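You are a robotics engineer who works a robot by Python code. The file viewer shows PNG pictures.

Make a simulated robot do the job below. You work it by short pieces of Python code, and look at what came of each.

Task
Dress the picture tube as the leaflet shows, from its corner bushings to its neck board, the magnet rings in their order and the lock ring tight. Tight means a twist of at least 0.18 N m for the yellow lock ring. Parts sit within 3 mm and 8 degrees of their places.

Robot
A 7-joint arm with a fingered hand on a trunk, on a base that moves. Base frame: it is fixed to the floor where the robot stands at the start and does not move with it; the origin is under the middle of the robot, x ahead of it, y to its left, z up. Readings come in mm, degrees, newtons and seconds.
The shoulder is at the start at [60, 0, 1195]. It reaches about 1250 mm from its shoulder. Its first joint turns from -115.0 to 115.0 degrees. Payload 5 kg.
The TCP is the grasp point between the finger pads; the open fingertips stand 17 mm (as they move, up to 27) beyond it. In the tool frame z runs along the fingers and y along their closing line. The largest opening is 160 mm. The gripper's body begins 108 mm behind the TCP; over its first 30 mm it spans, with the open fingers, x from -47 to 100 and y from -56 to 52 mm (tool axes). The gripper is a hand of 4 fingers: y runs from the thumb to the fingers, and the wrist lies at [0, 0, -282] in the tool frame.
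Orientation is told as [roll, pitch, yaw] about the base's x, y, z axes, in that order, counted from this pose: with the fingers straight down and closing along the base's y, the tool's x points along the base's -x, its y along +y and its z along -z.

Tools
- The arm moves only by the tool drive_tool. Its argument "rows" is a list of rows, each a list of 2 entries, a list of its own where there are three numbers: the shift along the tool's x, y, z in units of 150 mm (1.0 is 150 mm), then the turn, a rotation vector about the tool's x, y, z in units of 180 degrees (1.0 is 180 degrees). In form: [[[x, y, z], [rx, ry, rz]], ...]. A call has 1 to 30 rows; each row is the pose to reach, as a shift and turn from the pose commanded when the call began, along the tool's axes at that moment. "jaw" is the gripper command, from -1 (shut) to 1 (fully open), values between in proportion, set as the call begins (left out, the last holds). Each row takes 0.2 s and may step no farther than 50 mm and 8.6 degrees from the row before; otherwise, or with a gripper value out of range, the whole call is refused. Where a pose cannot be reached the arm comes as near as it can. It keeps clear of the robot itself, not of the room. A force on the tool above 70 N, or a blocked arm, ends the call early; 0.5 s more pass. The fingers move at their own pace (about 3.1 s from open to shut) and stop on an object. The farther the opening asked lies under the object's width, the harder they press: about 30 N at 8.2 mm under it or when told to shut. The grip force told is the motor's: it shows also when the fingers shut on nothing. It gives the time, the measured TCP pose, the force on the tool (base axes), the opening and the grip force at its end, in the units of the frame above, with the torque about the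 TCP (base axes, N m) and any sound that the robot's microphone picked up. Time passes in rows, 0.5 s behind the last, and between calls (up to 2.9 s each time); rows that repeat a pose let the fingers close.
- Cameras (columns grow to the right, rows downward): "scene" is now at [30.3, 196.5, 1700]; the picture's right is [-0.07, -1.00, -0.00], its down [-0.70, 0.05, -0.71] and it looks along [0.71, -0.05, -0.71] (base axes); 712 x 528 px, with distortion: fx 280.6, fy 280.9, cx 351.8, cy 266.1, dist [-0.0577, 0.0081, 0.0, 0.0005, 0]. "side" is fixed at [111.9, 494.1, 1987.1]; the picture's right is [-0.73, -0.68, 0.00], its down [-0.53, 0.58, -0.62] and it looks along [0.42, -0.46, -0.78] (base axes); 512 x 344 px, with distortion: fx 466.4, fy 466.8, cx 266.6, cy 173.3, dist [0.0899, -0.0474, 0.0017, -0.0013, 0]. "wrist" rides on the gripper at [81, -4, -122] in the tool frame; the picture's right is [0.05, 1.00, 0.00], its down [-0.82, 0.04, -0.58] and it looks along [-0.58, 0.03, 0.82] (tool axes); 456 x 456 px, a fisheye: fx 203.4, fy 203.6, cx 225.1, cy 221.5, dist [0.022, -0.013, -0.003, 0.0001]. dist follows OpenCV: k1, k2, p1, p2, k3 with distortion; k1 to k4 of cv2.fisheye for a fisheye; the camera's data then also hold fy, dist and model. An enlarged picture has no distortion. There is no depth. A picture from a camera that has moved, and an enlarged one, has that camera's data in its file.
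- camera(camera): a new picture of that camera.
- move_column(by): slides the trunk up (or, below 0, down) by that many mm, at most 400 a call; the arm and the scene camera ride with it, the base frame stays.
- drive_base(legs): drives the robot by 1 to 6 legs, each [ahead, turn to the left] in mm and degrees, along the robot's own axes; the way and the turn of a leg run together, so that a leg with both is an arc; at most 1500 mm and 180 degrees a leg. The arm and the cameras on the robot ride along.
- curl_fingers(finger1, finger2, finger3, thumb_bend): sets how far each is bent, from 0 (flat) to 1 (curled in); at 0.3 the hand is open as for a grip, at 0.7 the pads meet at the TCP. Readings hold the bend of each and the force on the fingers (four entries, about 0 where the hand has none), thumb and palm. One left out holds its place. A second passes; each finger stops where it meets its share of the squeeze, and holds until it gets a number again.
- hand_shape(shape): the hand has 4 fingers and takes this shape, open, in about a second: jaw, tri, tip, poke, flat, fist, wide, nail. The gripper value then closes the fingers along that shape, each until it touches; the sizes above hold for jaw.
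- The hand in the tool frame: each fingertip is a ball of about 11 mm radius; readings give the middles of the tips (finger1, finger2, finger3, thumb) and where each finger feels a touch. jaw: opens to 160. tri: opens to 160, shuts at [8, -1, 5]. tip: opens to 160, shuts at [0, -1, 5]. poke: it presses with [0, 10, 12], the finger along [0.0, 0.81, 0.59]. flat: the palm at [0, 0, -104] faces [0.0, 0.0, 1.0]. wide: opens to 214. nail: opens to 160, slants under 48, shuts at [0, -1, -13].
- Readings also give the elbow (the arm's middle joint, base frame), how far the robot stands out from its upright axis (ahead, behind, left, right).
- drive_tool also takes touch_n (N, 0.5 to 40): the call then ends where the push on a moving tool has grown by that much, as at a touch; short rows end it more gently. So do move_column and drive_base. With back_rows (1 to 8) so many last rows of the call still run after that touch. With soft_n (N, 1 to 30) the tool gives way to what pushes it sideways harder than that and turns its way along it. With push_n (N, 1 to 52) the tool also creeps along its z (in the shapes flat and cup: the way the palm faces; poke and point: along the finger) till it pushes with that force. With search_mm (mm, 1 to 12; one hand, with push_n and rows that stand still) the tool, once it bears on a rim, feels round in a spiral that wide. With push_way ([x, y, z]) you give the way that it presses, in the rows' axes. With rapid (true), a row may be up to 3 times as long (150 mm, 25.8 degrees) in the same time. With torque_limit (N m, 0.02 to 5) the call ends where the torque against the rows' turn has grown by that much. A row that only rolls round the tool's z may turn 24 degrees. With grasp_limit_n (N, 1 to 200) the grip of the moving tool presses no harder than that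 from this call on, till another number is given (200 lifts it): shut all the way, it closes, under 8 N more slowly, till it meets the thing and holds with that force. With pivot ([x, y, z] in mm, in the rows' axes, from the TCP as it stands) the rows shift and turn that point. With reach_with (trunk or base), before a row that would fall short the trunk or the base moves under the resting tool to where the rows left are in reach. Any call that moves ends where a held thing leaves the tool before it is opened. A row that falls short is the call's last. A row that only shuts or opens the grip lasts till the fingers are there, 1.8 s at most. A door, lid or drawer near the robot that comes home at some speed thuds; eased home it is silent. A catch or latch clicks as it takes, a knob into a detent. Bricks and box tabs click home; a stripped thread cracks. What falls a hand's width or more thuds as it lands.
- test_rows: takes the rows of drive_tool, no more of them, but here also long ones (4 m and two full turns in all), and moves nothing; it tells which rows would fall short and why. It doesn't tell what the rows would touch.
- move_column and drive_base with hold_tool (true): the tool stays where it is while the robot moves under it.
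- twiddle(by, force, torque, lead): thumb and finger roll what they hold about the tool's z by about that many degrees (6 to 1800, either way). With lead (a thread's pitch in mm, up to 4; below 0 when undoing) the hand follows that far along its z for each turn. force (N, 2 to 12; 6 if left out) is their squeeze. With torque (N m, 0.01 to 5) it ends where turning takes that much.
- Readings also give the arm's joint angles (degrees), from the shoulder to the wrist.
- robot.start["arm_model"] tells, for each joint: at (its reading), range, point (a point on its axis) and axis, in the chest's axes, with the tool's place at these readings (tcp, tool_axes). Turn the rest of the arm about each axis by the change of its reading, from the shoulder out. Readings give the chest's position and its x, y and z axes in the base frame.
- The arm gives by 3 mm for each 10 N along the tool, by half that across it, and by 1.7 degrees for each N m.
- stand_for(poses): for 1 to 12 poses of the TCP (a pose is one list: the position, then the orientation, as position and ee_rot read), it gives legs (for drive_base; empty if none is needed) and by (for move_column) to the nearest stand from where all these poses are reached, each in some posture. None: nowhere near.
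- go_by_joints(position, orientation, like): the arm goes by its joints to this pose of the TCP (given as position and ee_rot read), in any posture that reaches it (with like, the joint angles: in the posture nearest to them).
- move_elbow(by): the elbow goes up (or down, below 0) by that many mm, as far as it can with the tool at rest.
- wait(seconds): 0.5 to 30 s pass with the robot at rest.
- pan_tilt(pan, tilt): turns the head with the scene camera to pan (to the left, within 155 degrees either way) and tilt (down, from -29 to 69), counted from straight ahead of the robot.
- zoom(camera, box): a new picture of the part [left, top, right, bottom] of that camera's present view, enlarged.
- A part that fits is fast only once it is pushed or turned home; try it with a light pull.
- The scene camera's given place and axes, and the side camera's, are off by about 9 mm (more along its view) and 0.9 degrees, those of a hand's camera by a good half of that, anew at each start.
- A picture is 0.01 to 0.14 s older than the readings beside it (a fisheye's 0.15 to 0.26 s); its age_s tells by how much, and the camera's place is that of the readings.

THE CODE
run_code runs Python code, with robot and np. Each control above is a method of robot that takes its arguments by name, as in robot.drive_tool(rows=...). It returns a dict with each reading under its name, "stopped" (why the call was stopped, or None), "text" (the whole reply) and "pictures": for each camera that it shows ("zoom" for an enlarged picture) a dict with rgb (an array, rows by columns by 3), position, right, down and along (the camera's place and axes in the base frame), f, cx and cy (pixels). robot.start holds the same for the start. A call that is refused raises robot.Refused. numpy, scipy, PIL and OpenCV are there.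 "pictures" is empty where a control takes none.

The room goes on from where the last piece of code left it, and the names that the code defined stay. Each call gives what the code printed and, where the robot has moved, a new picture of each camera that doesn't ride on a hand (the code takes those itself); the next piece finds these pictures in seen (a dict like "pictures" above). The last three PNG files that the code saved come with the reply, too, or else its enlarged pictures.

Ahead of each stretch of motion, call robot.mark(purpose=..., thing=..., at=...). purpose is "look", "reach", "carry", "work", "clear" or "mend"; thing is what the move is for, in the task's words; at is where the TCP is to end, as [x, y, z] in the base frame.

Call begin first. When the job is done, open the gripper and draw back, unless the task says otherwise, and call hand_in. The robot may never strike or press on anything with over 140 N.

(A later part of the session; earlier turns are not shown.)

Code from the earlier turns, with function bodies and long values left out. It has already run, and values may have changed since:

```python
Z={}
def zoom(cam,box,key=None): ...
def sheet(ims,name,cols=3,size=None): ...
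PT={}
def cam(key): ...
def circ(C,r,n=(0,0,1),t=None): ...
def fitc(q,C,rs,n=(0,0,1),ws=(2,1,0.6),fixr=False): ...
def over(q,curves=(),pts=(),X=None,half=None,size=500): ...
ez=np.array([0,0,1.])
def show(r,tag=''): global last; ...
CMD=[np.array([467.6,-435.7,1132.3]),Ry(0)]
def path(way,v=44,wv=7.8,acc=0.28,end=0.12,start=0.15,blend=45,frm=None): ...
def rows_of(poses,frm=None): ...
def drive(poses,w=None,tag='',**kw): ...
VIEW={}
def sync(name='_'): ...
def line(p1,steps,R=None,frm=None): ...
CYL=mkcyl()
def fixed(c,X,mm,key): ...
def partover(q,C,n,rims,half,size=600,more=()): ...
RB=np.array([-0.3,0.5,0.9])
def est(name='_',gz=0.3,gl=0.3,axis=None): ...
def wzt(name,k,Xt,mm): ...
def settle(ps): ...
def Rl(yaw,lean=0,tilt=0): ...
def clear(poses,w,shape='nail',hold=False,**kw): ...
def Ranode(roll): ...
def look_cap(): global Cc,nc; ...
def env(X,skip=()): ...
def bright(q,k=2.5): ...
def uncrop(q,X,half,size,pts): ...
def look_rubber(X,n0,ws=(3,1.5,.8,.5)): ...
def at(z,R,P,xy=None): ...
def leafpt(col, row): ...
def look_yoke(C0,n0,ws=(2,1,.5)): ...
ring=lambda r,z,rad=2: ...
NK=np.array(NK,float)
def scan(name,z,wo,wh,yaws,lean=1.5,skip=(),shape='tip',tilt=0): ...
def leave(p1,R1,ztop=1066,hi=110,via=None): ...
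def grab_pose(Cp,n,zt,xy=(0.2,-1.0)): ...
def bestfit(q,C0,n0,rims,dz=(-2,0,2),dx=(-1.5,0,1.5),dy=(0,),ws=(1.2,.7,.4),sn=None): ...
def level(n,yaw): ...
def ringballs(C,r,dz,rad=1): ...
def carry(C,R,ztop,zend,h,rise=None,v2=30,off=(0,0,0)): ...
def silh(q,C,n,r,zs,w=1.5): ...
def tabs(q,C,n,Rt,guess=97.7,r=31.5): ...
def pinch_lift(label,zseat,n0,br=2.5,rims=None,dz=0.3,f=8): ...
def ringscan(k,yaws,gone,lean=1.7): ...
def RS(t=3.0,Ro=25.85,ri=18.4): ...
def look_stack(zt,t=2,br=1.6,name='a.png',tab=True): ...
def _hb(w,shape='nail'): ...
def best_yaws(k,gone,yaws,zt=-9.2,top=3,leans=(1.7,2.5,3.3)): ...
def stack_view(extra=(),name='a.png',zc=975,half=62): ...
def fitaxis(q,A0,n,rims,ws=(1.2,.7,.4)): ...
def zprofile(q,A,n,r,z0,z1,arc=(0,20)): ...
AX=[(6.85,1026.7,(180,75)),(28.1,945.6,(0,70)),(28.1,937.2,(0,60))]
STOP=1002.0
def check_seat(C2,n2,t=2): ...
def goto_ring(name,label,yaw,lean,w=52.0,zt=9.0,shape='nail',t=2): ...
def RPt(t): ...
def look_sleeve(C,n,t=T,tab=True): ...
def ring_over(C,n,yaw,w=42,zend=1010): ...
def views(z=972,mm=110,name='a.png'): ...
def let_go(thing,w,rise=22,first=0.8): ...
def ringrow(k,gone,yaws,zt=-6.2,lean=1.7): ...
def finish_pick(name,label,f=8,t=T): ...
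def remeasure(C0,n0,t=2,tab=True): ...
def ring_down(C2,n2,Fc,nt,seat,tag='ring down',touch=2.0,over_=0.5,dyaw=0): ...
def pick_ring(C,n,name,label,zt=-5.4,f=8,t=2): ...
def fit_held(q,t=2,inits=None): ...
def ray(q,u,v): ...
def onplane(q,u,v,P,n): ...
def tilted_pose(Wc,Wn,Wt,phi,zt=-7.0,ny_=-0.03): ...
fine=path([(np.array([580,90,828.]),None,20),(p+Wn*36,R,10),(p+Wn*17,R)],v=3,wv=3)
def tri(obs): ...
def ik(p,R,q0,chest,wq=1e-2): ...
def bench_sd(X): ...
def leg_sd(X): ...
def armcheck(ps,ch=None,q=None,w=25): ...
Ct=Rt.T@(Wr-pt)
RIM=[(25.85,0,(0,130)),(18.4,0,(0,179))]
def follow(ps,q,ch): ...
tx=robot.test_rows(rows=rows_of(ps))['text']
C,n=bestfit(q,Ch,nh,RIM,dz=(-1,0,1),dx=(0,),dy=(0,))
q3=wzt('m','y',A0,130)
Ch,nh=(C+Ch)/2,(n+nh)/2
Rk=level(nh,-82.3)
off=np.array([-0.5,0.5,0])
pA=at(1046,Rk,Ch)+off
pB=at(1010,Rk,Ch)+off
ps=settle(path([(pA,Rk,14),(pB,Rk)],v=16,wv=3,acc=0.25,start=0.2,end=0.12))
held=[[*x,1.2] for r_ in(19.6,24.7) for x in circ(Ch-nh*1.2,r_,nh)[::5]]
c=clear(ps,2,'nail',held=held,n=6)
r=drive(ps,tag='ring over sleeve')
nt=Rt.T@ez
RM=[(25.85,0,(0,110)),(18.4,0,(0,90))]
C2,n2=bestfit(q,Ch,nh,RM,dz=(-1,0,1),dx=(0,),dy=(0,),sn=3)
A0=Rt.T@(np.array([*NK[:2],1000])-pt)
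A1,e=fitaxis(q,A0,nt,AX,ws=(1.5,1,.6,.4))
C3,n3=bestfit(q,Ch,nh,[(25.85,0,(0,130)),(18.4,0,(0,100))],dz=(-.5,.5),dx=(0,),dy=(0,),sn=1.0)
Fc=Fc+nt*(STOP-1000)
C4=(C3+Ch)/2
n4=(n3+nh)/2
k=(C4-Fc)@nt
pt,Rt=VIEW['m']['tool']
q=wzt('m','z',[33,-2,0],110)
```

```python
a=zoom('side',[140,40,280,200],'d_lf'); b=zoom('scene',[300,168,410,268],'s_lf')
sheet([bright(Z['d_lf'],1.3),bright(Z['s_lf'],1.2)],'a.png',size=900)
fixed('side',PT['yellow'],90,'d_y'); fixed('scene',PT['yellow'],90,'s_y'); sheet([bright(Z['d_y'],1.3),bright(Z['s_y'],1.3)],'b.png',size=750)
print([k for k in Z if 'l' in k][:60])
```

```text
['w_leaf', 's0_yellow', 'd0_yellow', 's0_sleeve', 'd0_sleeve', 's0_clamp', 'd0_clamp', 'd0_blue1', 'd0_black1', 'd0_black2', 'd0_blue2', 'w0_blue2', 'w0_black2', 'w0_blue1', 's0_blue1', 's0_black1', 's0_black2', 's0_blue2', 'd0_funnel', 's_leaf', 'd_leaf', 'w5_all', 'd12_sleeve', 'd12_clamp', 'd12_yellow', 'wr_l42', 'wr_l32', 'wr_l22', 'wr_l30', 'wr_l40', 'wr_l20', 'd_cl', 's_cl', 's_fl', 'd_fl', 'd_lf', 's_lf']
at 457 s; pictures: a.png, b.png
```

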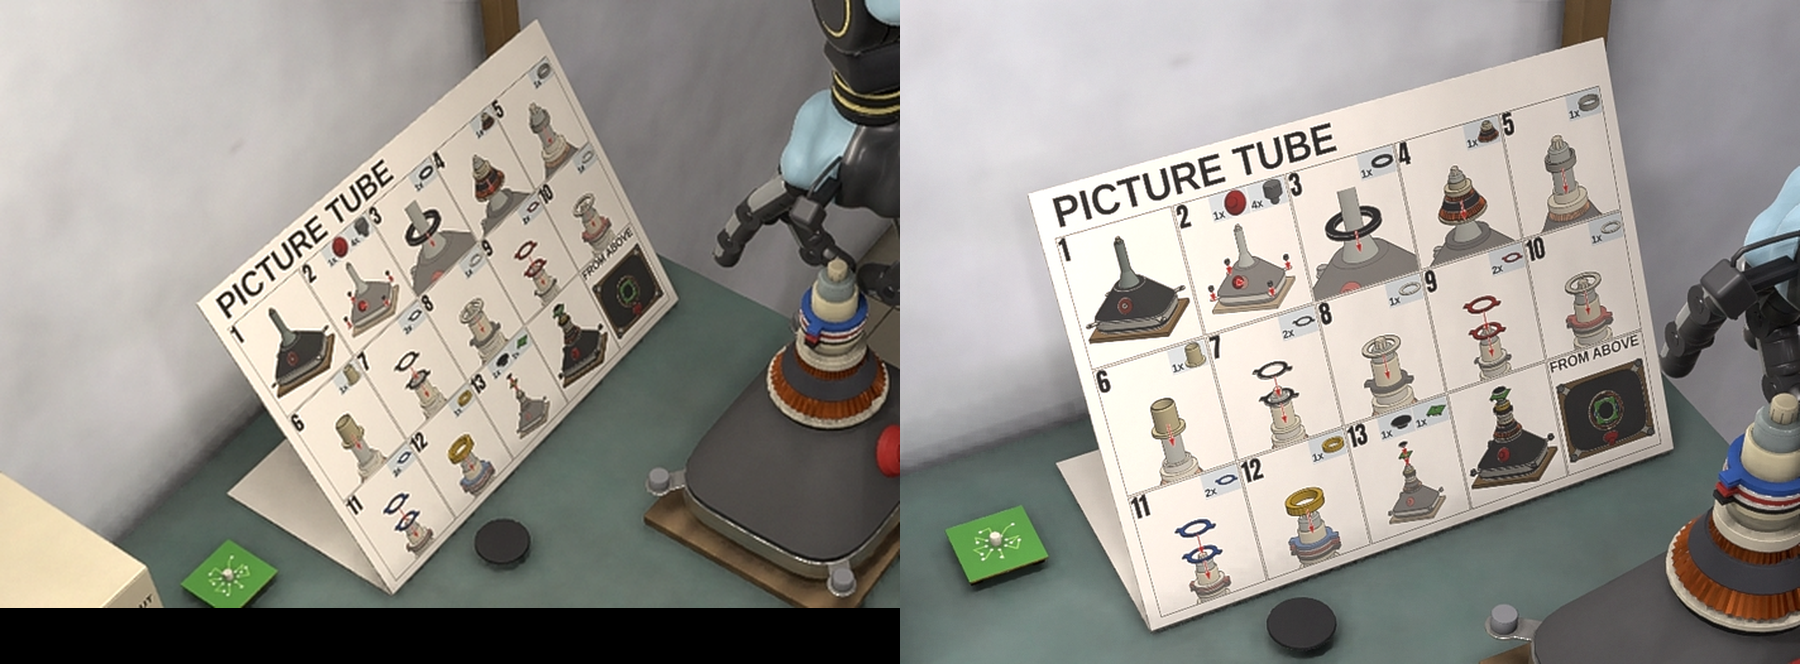

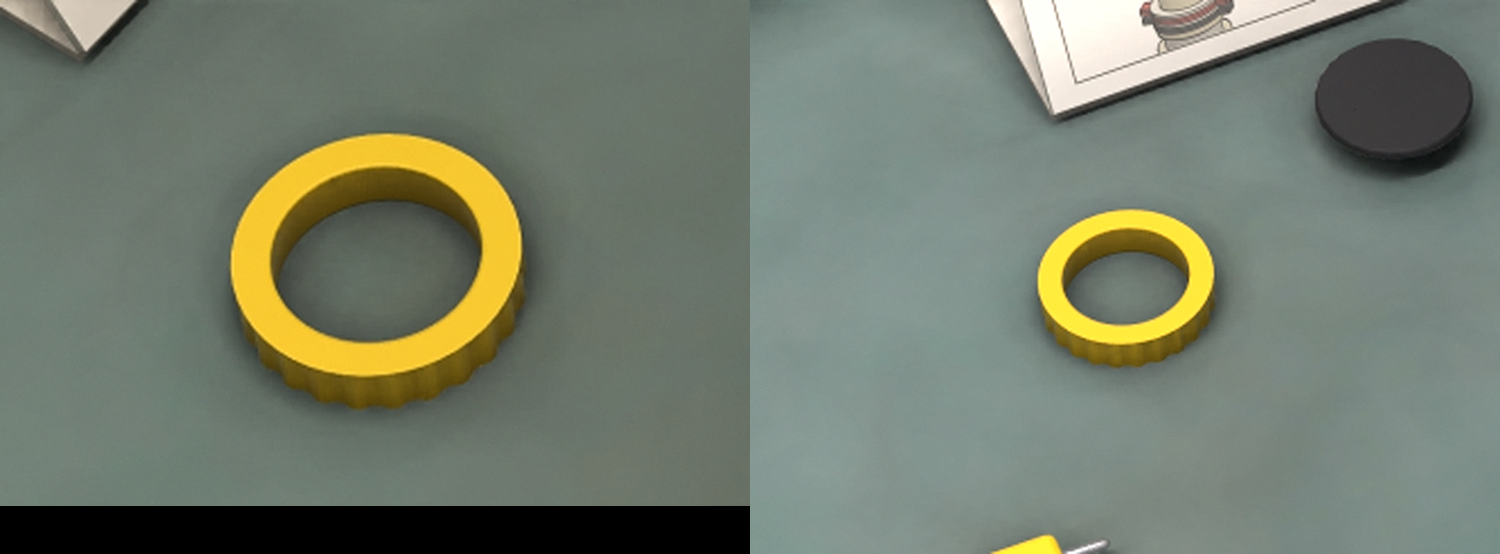

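```python
q=cam('s_lf'); H,W=q['rgb'].shape[:2]; k=W/900; ims=[]
nl=None
for key,(u,v) in dict(p12=(415,505),p13=(520,475),p14=(615,440),p15=(710,405)).items():
    X=q['position']+ray(q,u*k,v*k)*1250
    fixed('scene',X,105,'s_'+key); ims.append(bright(Z['s_'+key],1.2))
sheet(ims,'a.png',cols=2,size=850)
sheet([bright(Z[k],1.2) for k in('wr_l22','wr_l32','wr_l42')],'b.png',cols=3,size=600)
```

```text
at 457 s; pictures: a.png, b.png
```

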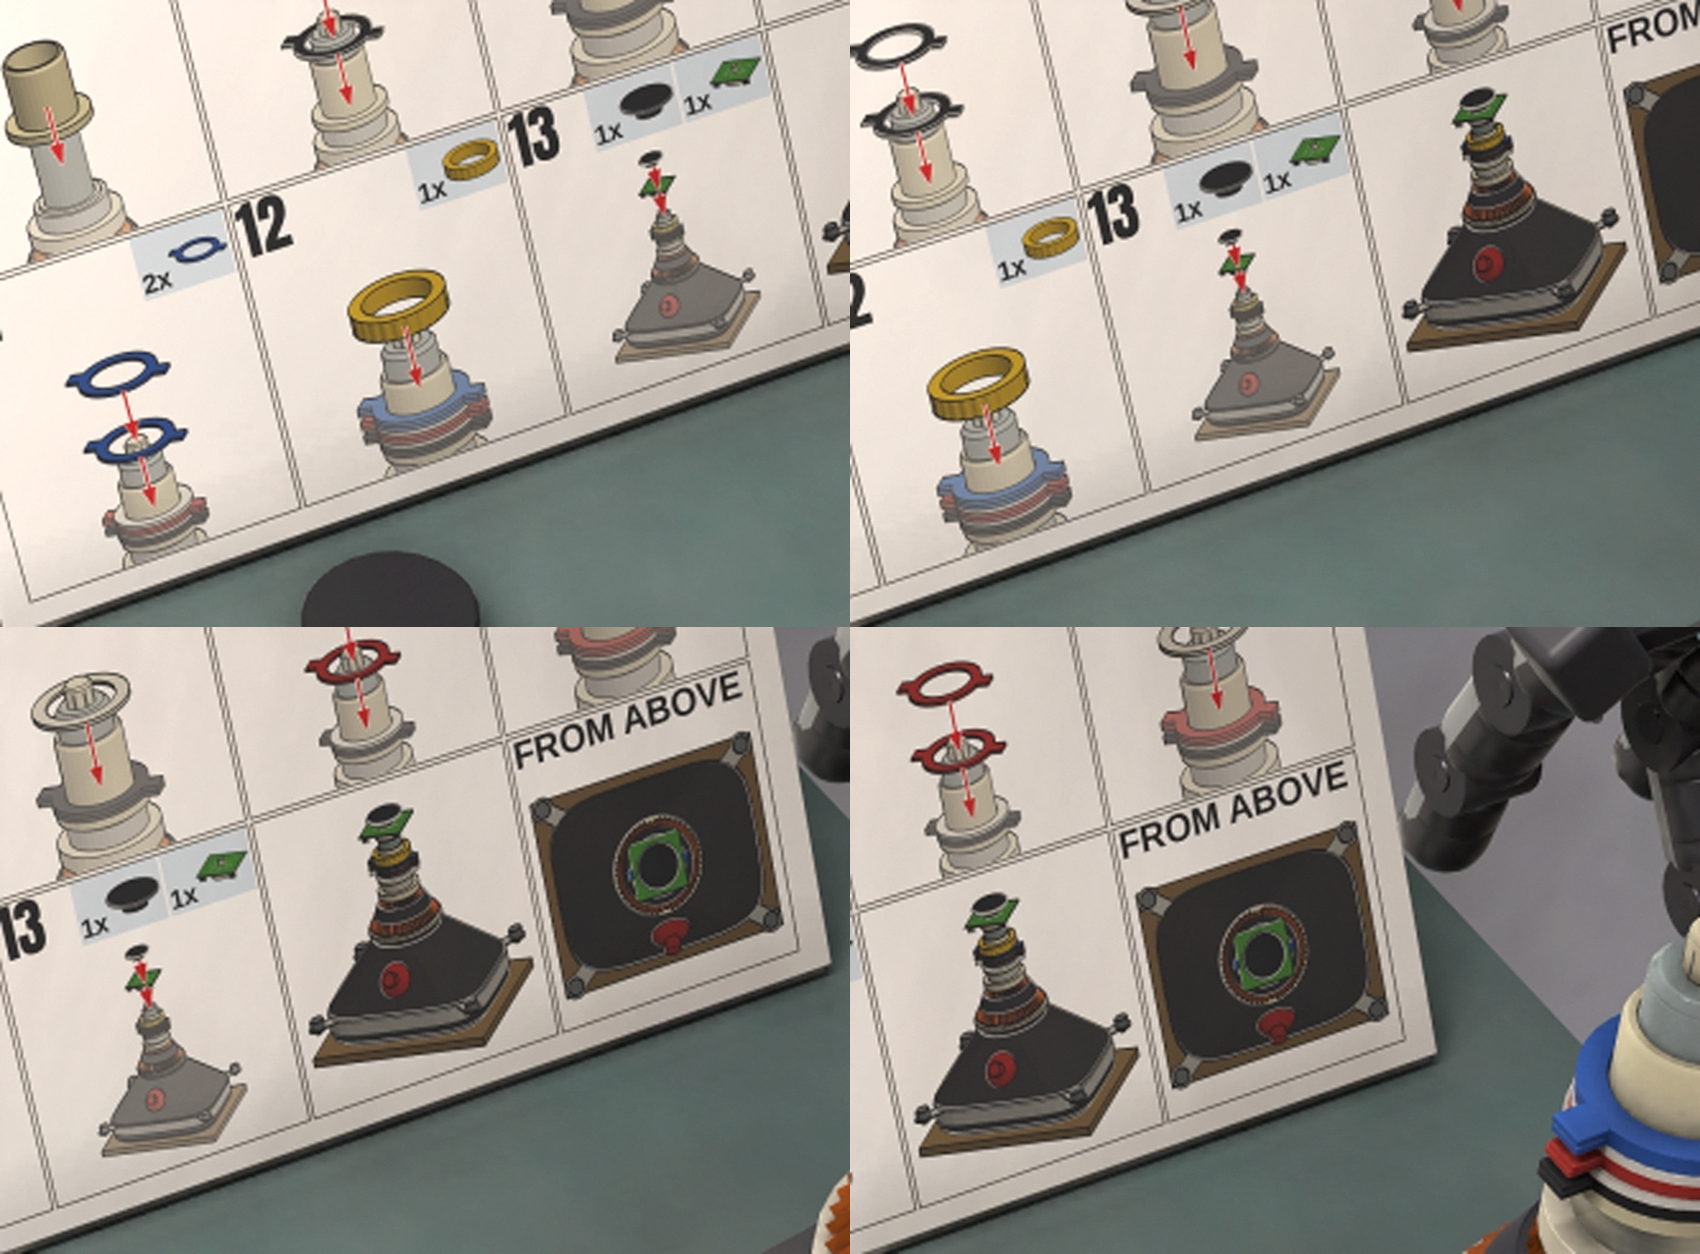

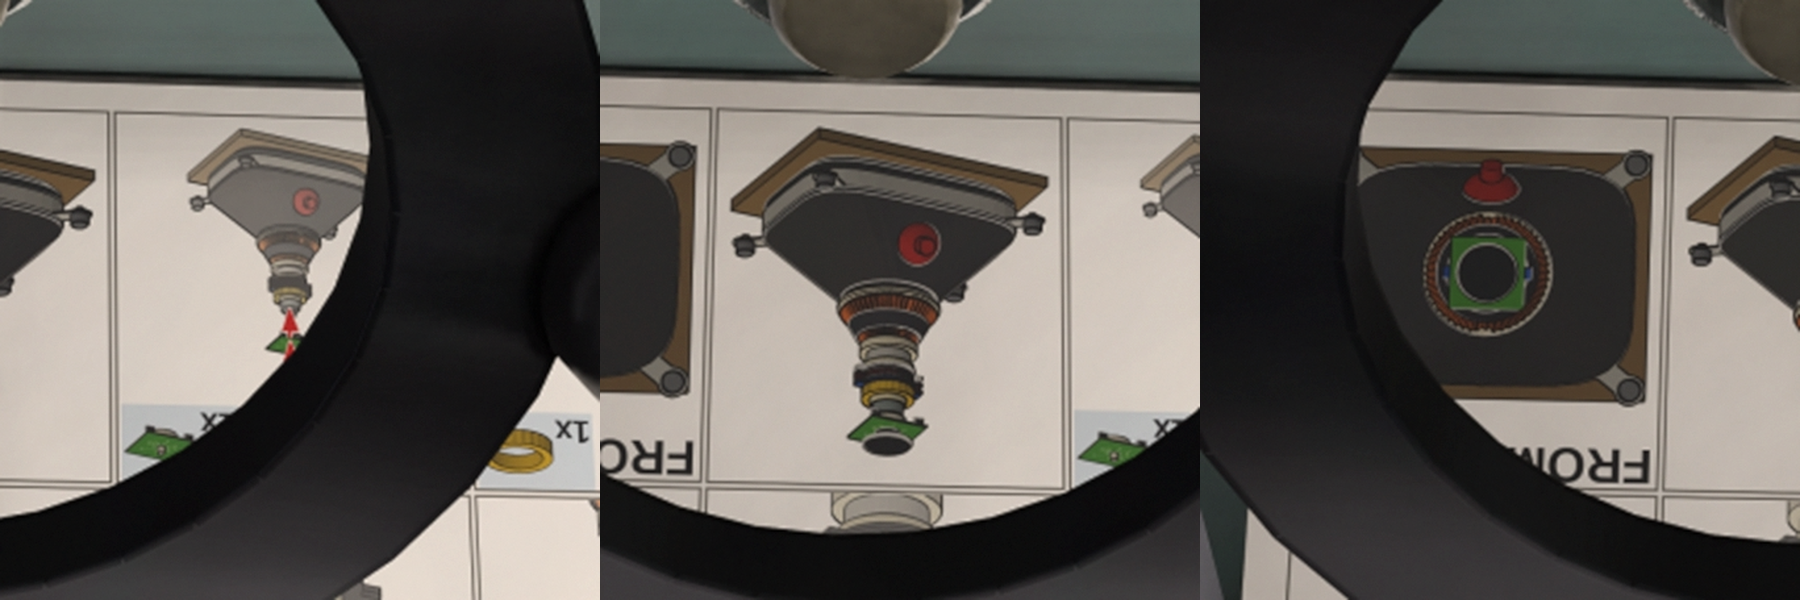

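```python
CYL['seat_rings']=(CYL['seat_rings'][0],26.2,963,984)
for k in('seat_tab1','seat_tab-1'): CYL[k]=(CYL[k][0],6,963,984)
scan('yellow',764,55,46,[-60,-45,-30,-15,0,15,30],lean=1.0,shape='nail')
q=cam('d_y'); C,rs,e,Es=fitc(q,[*PT['yellow'][:2],769.9],[(25.4,0,(180,100)),(18.5,0,(0,179))]); print(C.round(1),rs,e)
q=cam('s_y'); C,rs,e,Es=fitc(q,[*PT['yellow'][:2],769.9],[(25.4,0,(180,100)),(18.5,0,(0,179))]); print(C.round(1),rs,e)
```

```text
yellow -60 [(3.9, 'idle', 'leaflet'), (26.0, 'fingers', 'leaflet')] [(-1.4, 'idle', 'leaflet'), (28.0, 'fingers', 'leaflet')]
yellow -45 [(23.8, 'idle', 'board'), (26.9, 'idle', 'leaflet')] [(20.9, 'idle', 'leaflet'), (36.7, 'idle', 'board')]
yellow -30 [(41.9, 'idle', 'board'), (47.4, 'fingers', 'bcap')] [(42.3, 'idle', 'leaflet'), (46.3, 'fingers', 'bcap')]
yellow -15 [(34.2, 'fingers', 'bcap'), (40.5, 'pinch', 'bcap')] [(30.9, 'fingers', 'bcap'), (43.0, 'pinch', 'bcap')]
yellow 0 [(22.3, 'fingers', 'bcap'), (33.0, 'pinch', 'bcap')] [(17.4, 'fingers', 'bcap'), (36.6, 'idle', 'cable0')]
yellow 15 [(14.8, 'idle', 'cable1'), (15.0, 'fingers', 'bcap')] [(8.9, 'fingers', 'bcap'), (11.6, 'idle', 'cable0')]
yellow 30 [(4.7, 'idle', 'cable0'), (5.0, 'idle', 'plug2')] [(-9.1, 'idle', 'cable0'), (-7.8, 'idle', 'plug2')]
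[798.2  26.3 769.9] [np.float64(25.604261963322514), np.float64(18.612322118432427)] 0.024006795711071706
[798.9  26.1 769.9] [np.float64(25.585579741277417), np.float64(18.55177115012233)] 0.03142332943202384
at 457 s; pictures: none, as the robot has not moved
```

```python
R=Rl(-10,0.5); WY=np.array([798.4,26.2,769.9]); p=WY-R@np.array([0,-0.8,0])+[0,0,12]
pu=CMD[0]+[0,0,22]
way=[([*pu[:2],1062],CMD[1],22),(np.array([715,-215,1066.]),None,60),(p+[-8,-20,120],R,70),(p,R)]
fine=path(way,v=6,wv=2,frm=(pu,CMD[1])); c=clear(fine,55,'nail',n=4); print(c); assert c[0][0]>3
r=let_go('second blue magnet ring',55,rise=22,first=0.05)
assert not r['stopped']
ps=settle(path(way,start=0.3,end=0.1)); print(len(ps))
tx=robot.test_rows(rows=rows_of(ps[:30]))['text']; assert tx.startswith('every row'),tx
robot.mark(purpose='reach',thing='yellow lock ring',at=[798,26,762])
r=drive(ps,tag='to yellow')
pt,Rt=est('m'); Ct=Rt.T@(WY-pt); nt=Rt.T@ez; q=wzt('m','z',Ct,110)
RY=[(25.6,0,(180,28)),(18.55,0,(0,179)),(25.6,0,(130,14)),(25.6,0,(-130,14)),(25.6,0,(0,50))]
C,n=bestfit(q,Ct,nt,RY,dy=(-1.5,0,1.5),dz=(-1,1),sn=.5); print('exp',Ct.round(2),'world',(pt+Rt@C).round(1))
partover(q,C,n,RY[:2],54,900).save('b.png'); views(985,90)
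```

```text
[(2.7, 'pinch', 'yellow', 99), (5.9, 'pinch', 'table', 99), (14.9, 'fingers', 'yellow', 99), (16.0, 'pinch', 'seat_rings', 0)]
Traceback (most recent call last):
  File "code213", line 4, in <module>
    fine=path(way,v=6,wv=2,frm=(pu,CMD[1])); c=clear(fine,55,'nail',n=4); print(c); assert c[0][0]>3
                                                                                           ^^^^^^^^^
AssertionError
at 457 s; pictures: none, as the robot has not moved
```

```python
c=clear(fine,55,'nail',n=4,skip=['yellow']); print(c); assert c[0][0]>3
r=let_go('second blue magnet ring',55,rise=22,first=0.05)
assert not r['stopped']
ps=settle(path(way,start=0.3,end=0.1)); print(len(ps))
tx=robot.test_rows(rows=rows_of(ps[:30]))['text']; assert tx.startswith('every row'),tx
robot.mark(purpose='reach',thing='yellow lock ring',at=[798,26,762])
r=drive(ps,tag='to yellow')
pt,Rt=est('m'); Ct=Rt.T@(WY-pt); nt=Rt.T@ez; q=wzt('m','z',Ct,110)
RY=[(25.6,0,(180,28)),(18.55,0,(0,179)),(25.6,0,(130,14)),(25.6,0,(-130,14)),(25.6,0,(0,50))]
C,n=bestfit(q,Ct,nt,RY,dy=(-1.5,0,1.5),dz=(-1,1),sn=.5); print('exp',Ct.round(2),'world',(pt+Rt@C).round(1))
partover(q,C,n,RY[:2],54,900).save('b.png'); views(985,90)
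```

```text
[(5.9, 'pinch', 'table', 99), (16.0, 'pinch', 'seat_rings', 0), (16.8, 'fingers', 'table', 99), (20.2, 'pinch', 'seat_sleeve', 0)]
let go t 460.1 pos [694.6, -339.2, 1002.6] rot [0.1, 0.3, -82.0] F [-0.1, 0.3, -0.4] T [0.01, -0.02, 0.05] w 52.9 gf 0.0 ff [0.1, 0.0, 0.0, 0.0, 0.1, 0.0] stop None
    joints allow a turn about the tool's z of: [250.0, -180.0]
   read-cmd [ 0.3 -0.3  0.2] [ 0.02 -0.09 -0.07] tips [0.1, 39.3, -6.7] [-0.5, -38.5, -10.1] q [32.9, 39.2, 6.7, 92.8, -5.4, 48.5, -32.0] chest [-0.6, -0.6, 1198.6]
19
to yellow t 464.4 pos [798.9, 27.9, 782.4] rot [0.4, 0.2, -10.1] F [0.4, -0.1, 0.3] T [-0.01, -0.06, -0.04] w 52.9 gf 0.1 ff [0.1, 0.0, 0.0, 0.0, 0.0, 0.0] stop None
    joints allow a turn about the tool's z of: [290.0, -140.0]
   read-cmd [0.4 0.9 0.5] [-0.06  0.21 -0.1 ] tips [0.1, 39.3, -6.7] [-0.5, -38.5, -10.1] q [9.8, 60.1, 17.6, 87.8, -25.5, 36.2, -59.6] chest [-0.5, -0.4, 1198.6]
   meas [799.02  27.14 781.11] meas-cmd [ 0.48  0.15 -0.8 ] [-0.07  0.23 -0.13] -> cmd [798.68  27.03 781.67]
fit [ 2.5  -0.97 11.57] [ 0.003  0.006 -1.   ] res 0.014 found 1.00
exp [ 0.24 -1.03 11.48] world [796.2  26.7 769.8]
at 464 s; pictures: scene, side, b.png, a.png
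```

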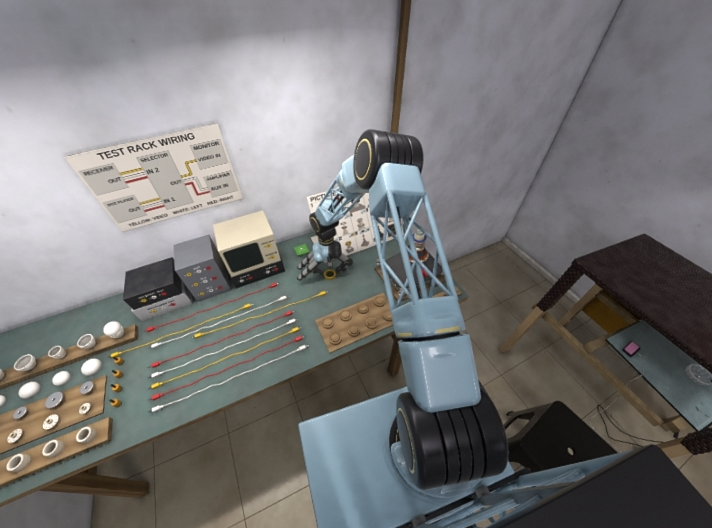

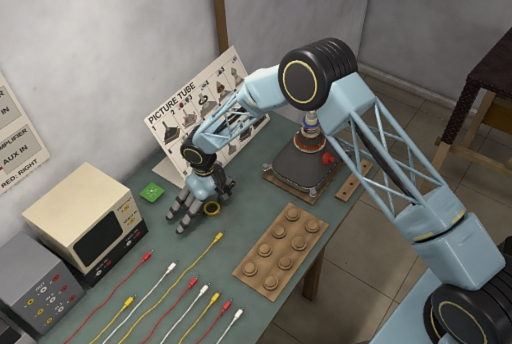

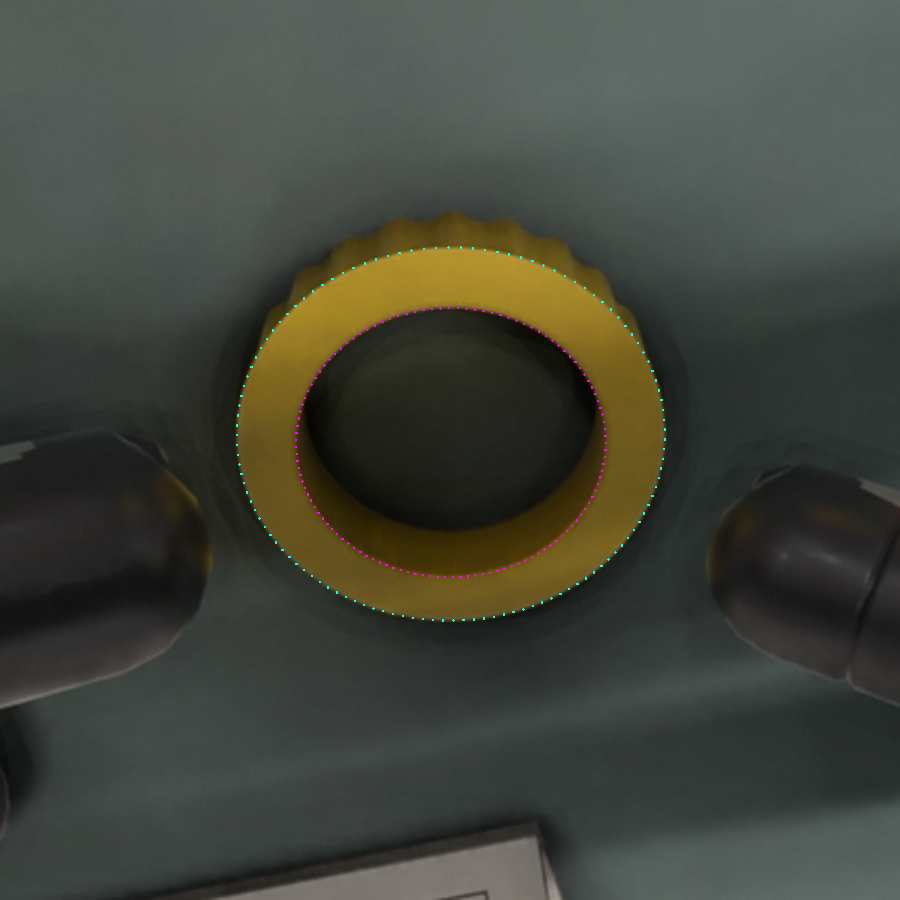

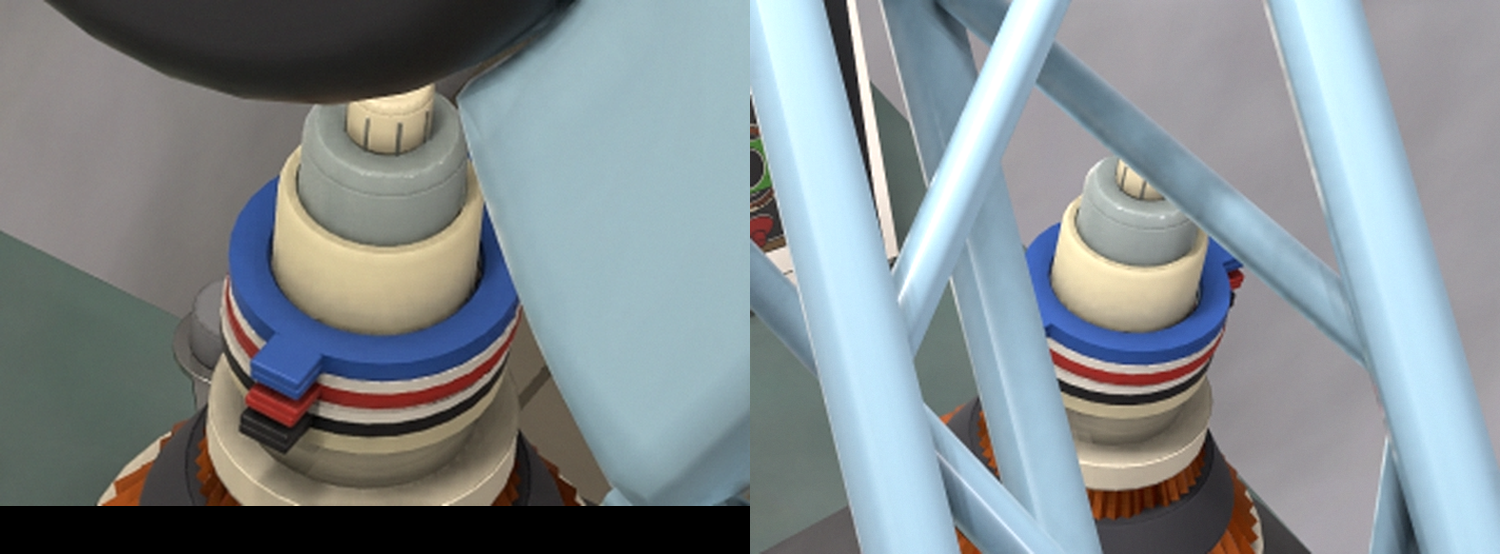

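```python
d=grab_pose(C,n,-6.4,(0.0,-0.3)); print(d)
p0=CMD[0].copy(); ss=np.cumsum([4,5,4.5,2.5,1.2,.8]); ss=ss/ss[-1]
r=drive([(p0+np.array([*(d[:2]*min(1,.5*(i+1))),d[2]*s]),CMD[1]) for i,s in enumerate(ss)],tag='down to yellow',touch_n=2.0)
pt,Rt=est('m',gz=1 if r['stopped'] else .3)
q=wzt('m','z',[0,-1,-6],100); C2,n2=bestfit(q,[0,-0.3,-6.4],n,RY,dy=(-1,1),dz=(-1,0,1),dx=(-1,1),sn=.5)
partover(bright(q,1.5),C2,n2,RY[:2],48,900).save('b.png')
```

```text
[ -2.5649  -0.0708 -17.9743]
down to yellow t 465.8 pos [796.9, 27.3, 765.2] rot [0.4, 0.3, -10.1] F [-0.6, -0.5, 1.6] T [0.06, 0.01, -0.02] w 52.9 gf 0.1 ff [0.0, 2.1, 0.0, 0.1, 0.0, 0.0] stop None
    touch: [-, [-3.0, 34.1, 5.0], -, -]
    joints allow a turn about the tool's z of: [290.0, -140.0]
   read-cmd [0.8 0.3 1.5] [-0.03  0.27 -0.07] tips [0.1, 39.3, -6.7] [-0.5, -38.5, -10.1] q [9.6, 61.4, 17.1, 87.6, -25.8, 35.0, -59.4] chest [-0.6, -0.4, 1198.7]
   meas [796.74  26.73 763.84] meas-cmd [ 0.62 -0.23  0.15] [ 0.    0.2  -0.08] -> cmd [796.3   26.89 763.74]
fit [-0.49  0.15 -5.84] [ 0.003  0.007 -1.   ] res 0.015 found 1.00
at 466 s; pictures: scene, side, b.png
```

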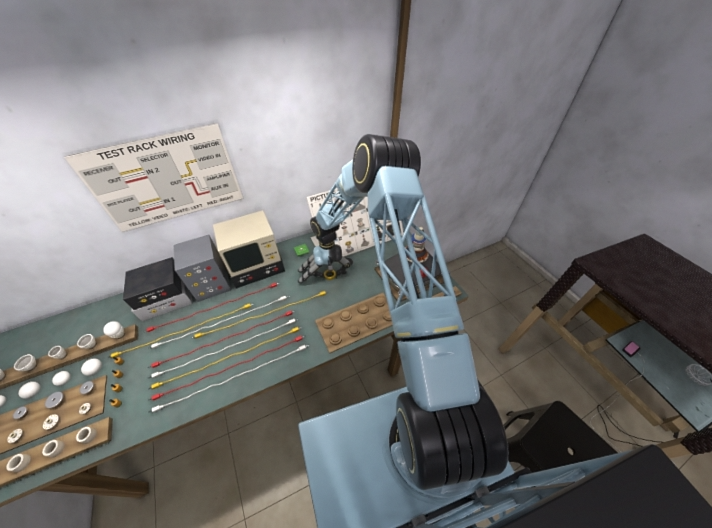

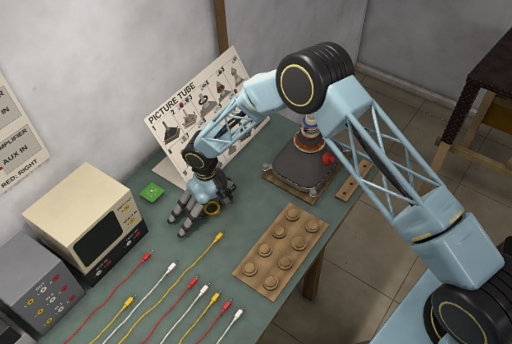

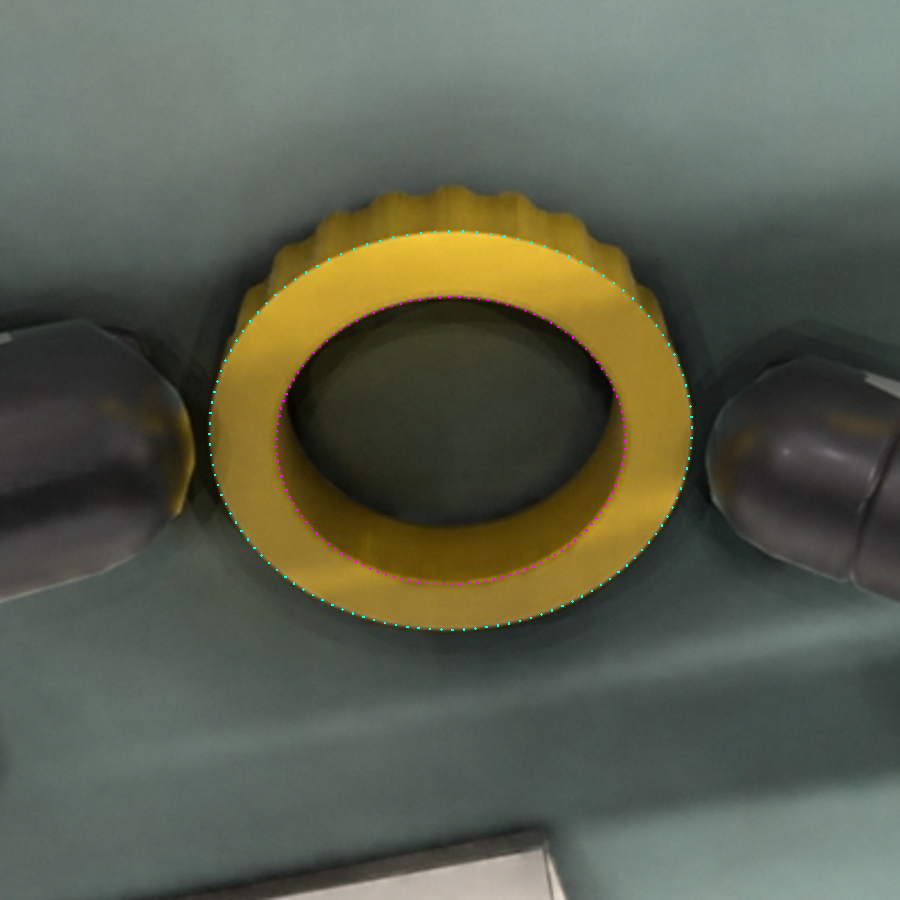

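```python
p0=CMD[0]+CMD[1]@np.array([-0.4,0,0])
r=drive([(p0-ez*d,CMD[1]) for d in (1.2,2.6,3.2)],w=49,tag='narrow, sink',grasp_limit_n=8)
r=drive([(CMD[0].copy(),CMD[1])],tag='pinch',jaw=-1,grasp_limit_n=8)
robot.mark(purpose='carry',thing='yellow lock ring',at=[687,-307,988])
r=drive(settle(line(CMD[0]+[0,0,28],[4,9,10,5])),tag='lift')
pt,Rt=est('m'); q=wzt('m','z',[0,-1,-8],100)
C3,n3=bestfit(q,[0,-1.5,-9],n,RY,dy=(-1,1),dz=(-2,0,2),dx=(-1,1))
partover(bright(q,1.5),C3,n3,RY[:2],48,900).save('b.png')
```

```text
narrow, sink t 466.9 pos [797.9, 28.4, 762.5] rot [0.8, 0.2, -9.9] F [-0.8, 1.6, 3.7] T [0.42, -0.1, 0.0] w 50.8 gf 7.9 ff [1.7, 4.6, 1.9, 0.0, 4.5, 0.0] stop None
    touch: [[30.0, 113.3, 4.2], [0.3, 25.4, -8.2], [-29.7, 113.4, 3.8], [-0.1, -25.3, -11.4]]
    joints allow a turn about the tool's z of: [290.0, -140.0]
   read-cmd [1.2 1.6 2. ] [0.34 0.06 0.14] tips [0.3, 32.6, -9.0] [-0.1, -35.1, -13.3] q [9.8, 61.7, 17.3, 87.5, -25.8, 34.7, -59.6] chest [-0.7, -0.4, 1198.7]
pinch t 467.5 pos [797.4, 28.3, 762.7] rot [1.4, 0.2, -9.9] F [0.7, 3.1, 4.5] T [0.56, -0.07, 0.0] w 50.7 gf 8.1 ff [2.9, 4.6, 1.9, 0.0, 4.6, 0.0] stop None
    mean force: [-0.07, 2.01, 4.81]
    touch: [[29.5, 109.3, 5.9], [-0.6, 24.1, -8.5], [-29.6, 110.2, 6.5], [-0.3, -24.6, -11.5]]
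    joints allow a turn about the tool's z of: [290.0, -140.0]
   read-cmd [0.7 1.5 2.2] [ 0.93 -0.04  0.14] tips [0.3, 32.6, -9.0] [-0.1, -35.1, -13.3] q [10.2, 61.7, 17.8, 87.6, -25.6, 34.7, -60.1] chest [-0.7, -0.5, 1198.6]
lift t 468.8 pos [796.6, 26.5, 788.7] rot [0.4, 0.3, -10.2] F [0.1, -0.5, -0.2] T [0.01, -0.01, 0.0] w 50.7 gf 7.8 ff [0.0, 4.6, 0.0, 0.0, 4.7, 0.1] stop None
    touch: [-, [-0.4, 24.1, -8.1], -, [0.2, -24.6, -12.4]]
    joints allow a turn about the tool's z of: [290.0, -140.0]
   read-cmd [-0.1 -0.3  0.2] [-0.03  0.23 -0.16] tips [0.3, 32.6, -9.0] [-0.1, -35.1, -13.3] q [10.6, 59.5, 18.5, 88.4, -26.5, 36.6, -58.9] chest [0.8, 0.6, 1199.2]
   meas [796.69  25.23 787.6 ] meas-cmd [-0.   -1.59 -0.93] [-0.03  0.23 -0.14] -> cmd [796.7   26.34 788.26]
fit [-0.49 -0.11 -9.94] [ 0.003  0.068 -0.998] res 0.018 found 0.98
at 469 s; pictures: scene, side, b.png
```

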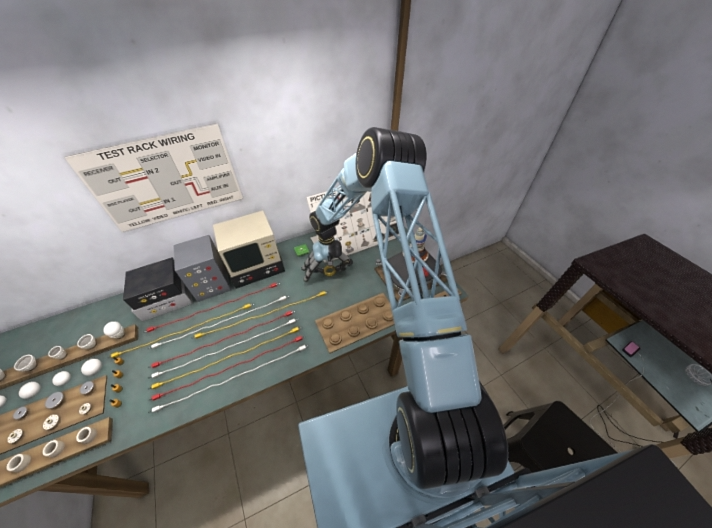

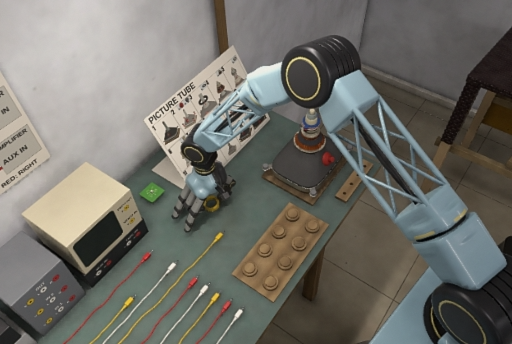

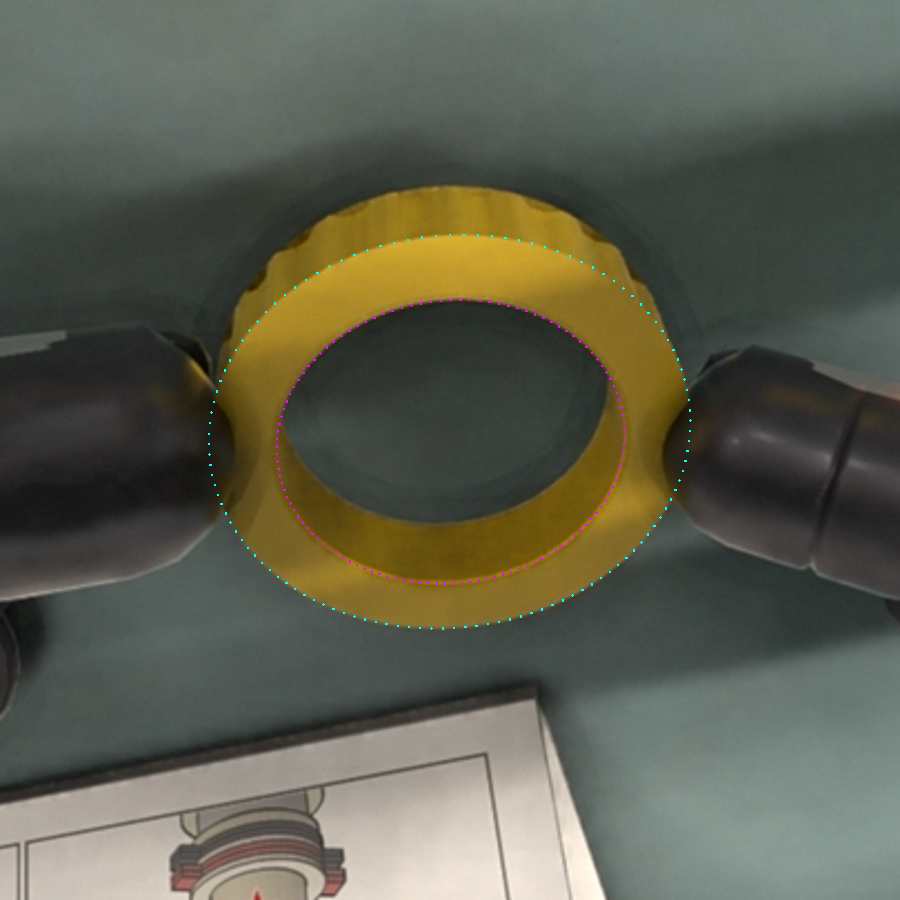

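```python
for k in list(CYL):
    if k.startswith('yellow'): CYL.pop(k)
Rk=level(n3,-20); ps,fine=carry(C3,Rk,1058,1019,11,rise=130,v2=22)
held=[[*x,1.2] for r_ in(19.7,24.7) for dz in (1.2,10) for x in circ(C3-n3*dz,r_,n3)[::5]]
c=clear(fine[2:],50,'nail',held=held,n=6); print(len(ps),c)
assert c[0][0]>2 and min([x[0] for x in c if x[2] not in('neck','seat_sleeve')]+[9])>6
t=robot.test_rows(rows=rows_of(ps[:30]))['text']; assert t.startswith('every row'),t
r=drive(ps,tag='yellow over sleeve')
pt,Rt=est('m'); q=wzt('m','z',[0,-1,10],130); nt=Rt.T@ez
RYm=[(25.6,0,(0,60)),(18.55,0,(0,75)),(25.6,0,(140,12)),(25.6,0,(-150,15))]
C2,n2=bestfit(q,C3,n3,RYm,dz=(-1,0,1),dx=(-1,0,1),dy=(-1,0,1),ws=(1.2,.7,.4,.3),sn=3)
A0=Rt.T@(np.array([*NK[:2],1000])-pt); A1,e=fitaxis(q,A0,nt,AX,ws=(1.5,1,.6,.4))
for nm_,Y in (('pose',A0),('picture',A1)): k=(C2-Y)@nt; print(nm_,'offset',(Y+nt*k-C2).round(2),'ring top z',round(1000+k,1))
print('tilt',np.degrees(np.arccos(n2@nt)).round(1),e)
over(bright(q,1.3),[circ(A1+nt*(z-1000),r_,nt) for r_,z,_ in AX]+[circ(C2,25.6,n2),circ(C2,18.55,n2),circ(A1-nt*16.3,25.85,nt)],[],A1-nt*5,56,1000).save('b.png'); views(1000,90)
```

```text
22 [(4.0, 'held', 'neck', 92), (7.0, 'held', 'seat_sleeve', 94), (11.1, 'held', 'spigot', 89), (12.3, 'pinch', 'neck', 94), (15.9, 'pinch', 'seat_sleeve', 94), (16.4, 'pinch', 'spigot', 93)]
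yellow over sleeve t 473.3 pos [687.9, -304.0, 1009.7] rot [3.9, 0.0, -19.6] F [0.0, 0.0, 0.5] T [-0.02, 0.0, 0.02] w 50.3 gf 8.2 ff [0.0, 5.3, 0.0, 0.1, 5.3, 0.0] stop None
    touch: [-, [0.0, 24.4, -10.3], -, [-0.1, -25.0, -11.7]]
    joints allow a turn about the tool's z of: [310.0, -120.0]
   read-cmd [0.8 1.9 0.6] [-0.06 -0.16  0.39] tips [-0.4, 33.0, -10.1] [-0.1, -35.1, -13.3] q [44.9, 39.1, 24.5, 96.2, -15.1, 48.6, -85.6] chest [0.7, 0.5, 1199.2]
   meas [ 688.19 -305.24 1009.23] meas-cmd [1.1  0.63 0.14] [-0.02 -0.14  0.39] -> cmd [ 687.42 -305.68 1009.13]
fit [ -0.38  -0.21 -10.82] [-0.005  0.036 -0.999] res 0.024 found 0.96
pose offset [ 0.41 -0.46 -0.03] ring top z 1020.0
picture offset [ 0.85 -0.95 -0.06] ring top z 1020.0
tilt 1.9 0.06912661266564524
at 473 s; pictures: scene, side, b.png, a.png
```

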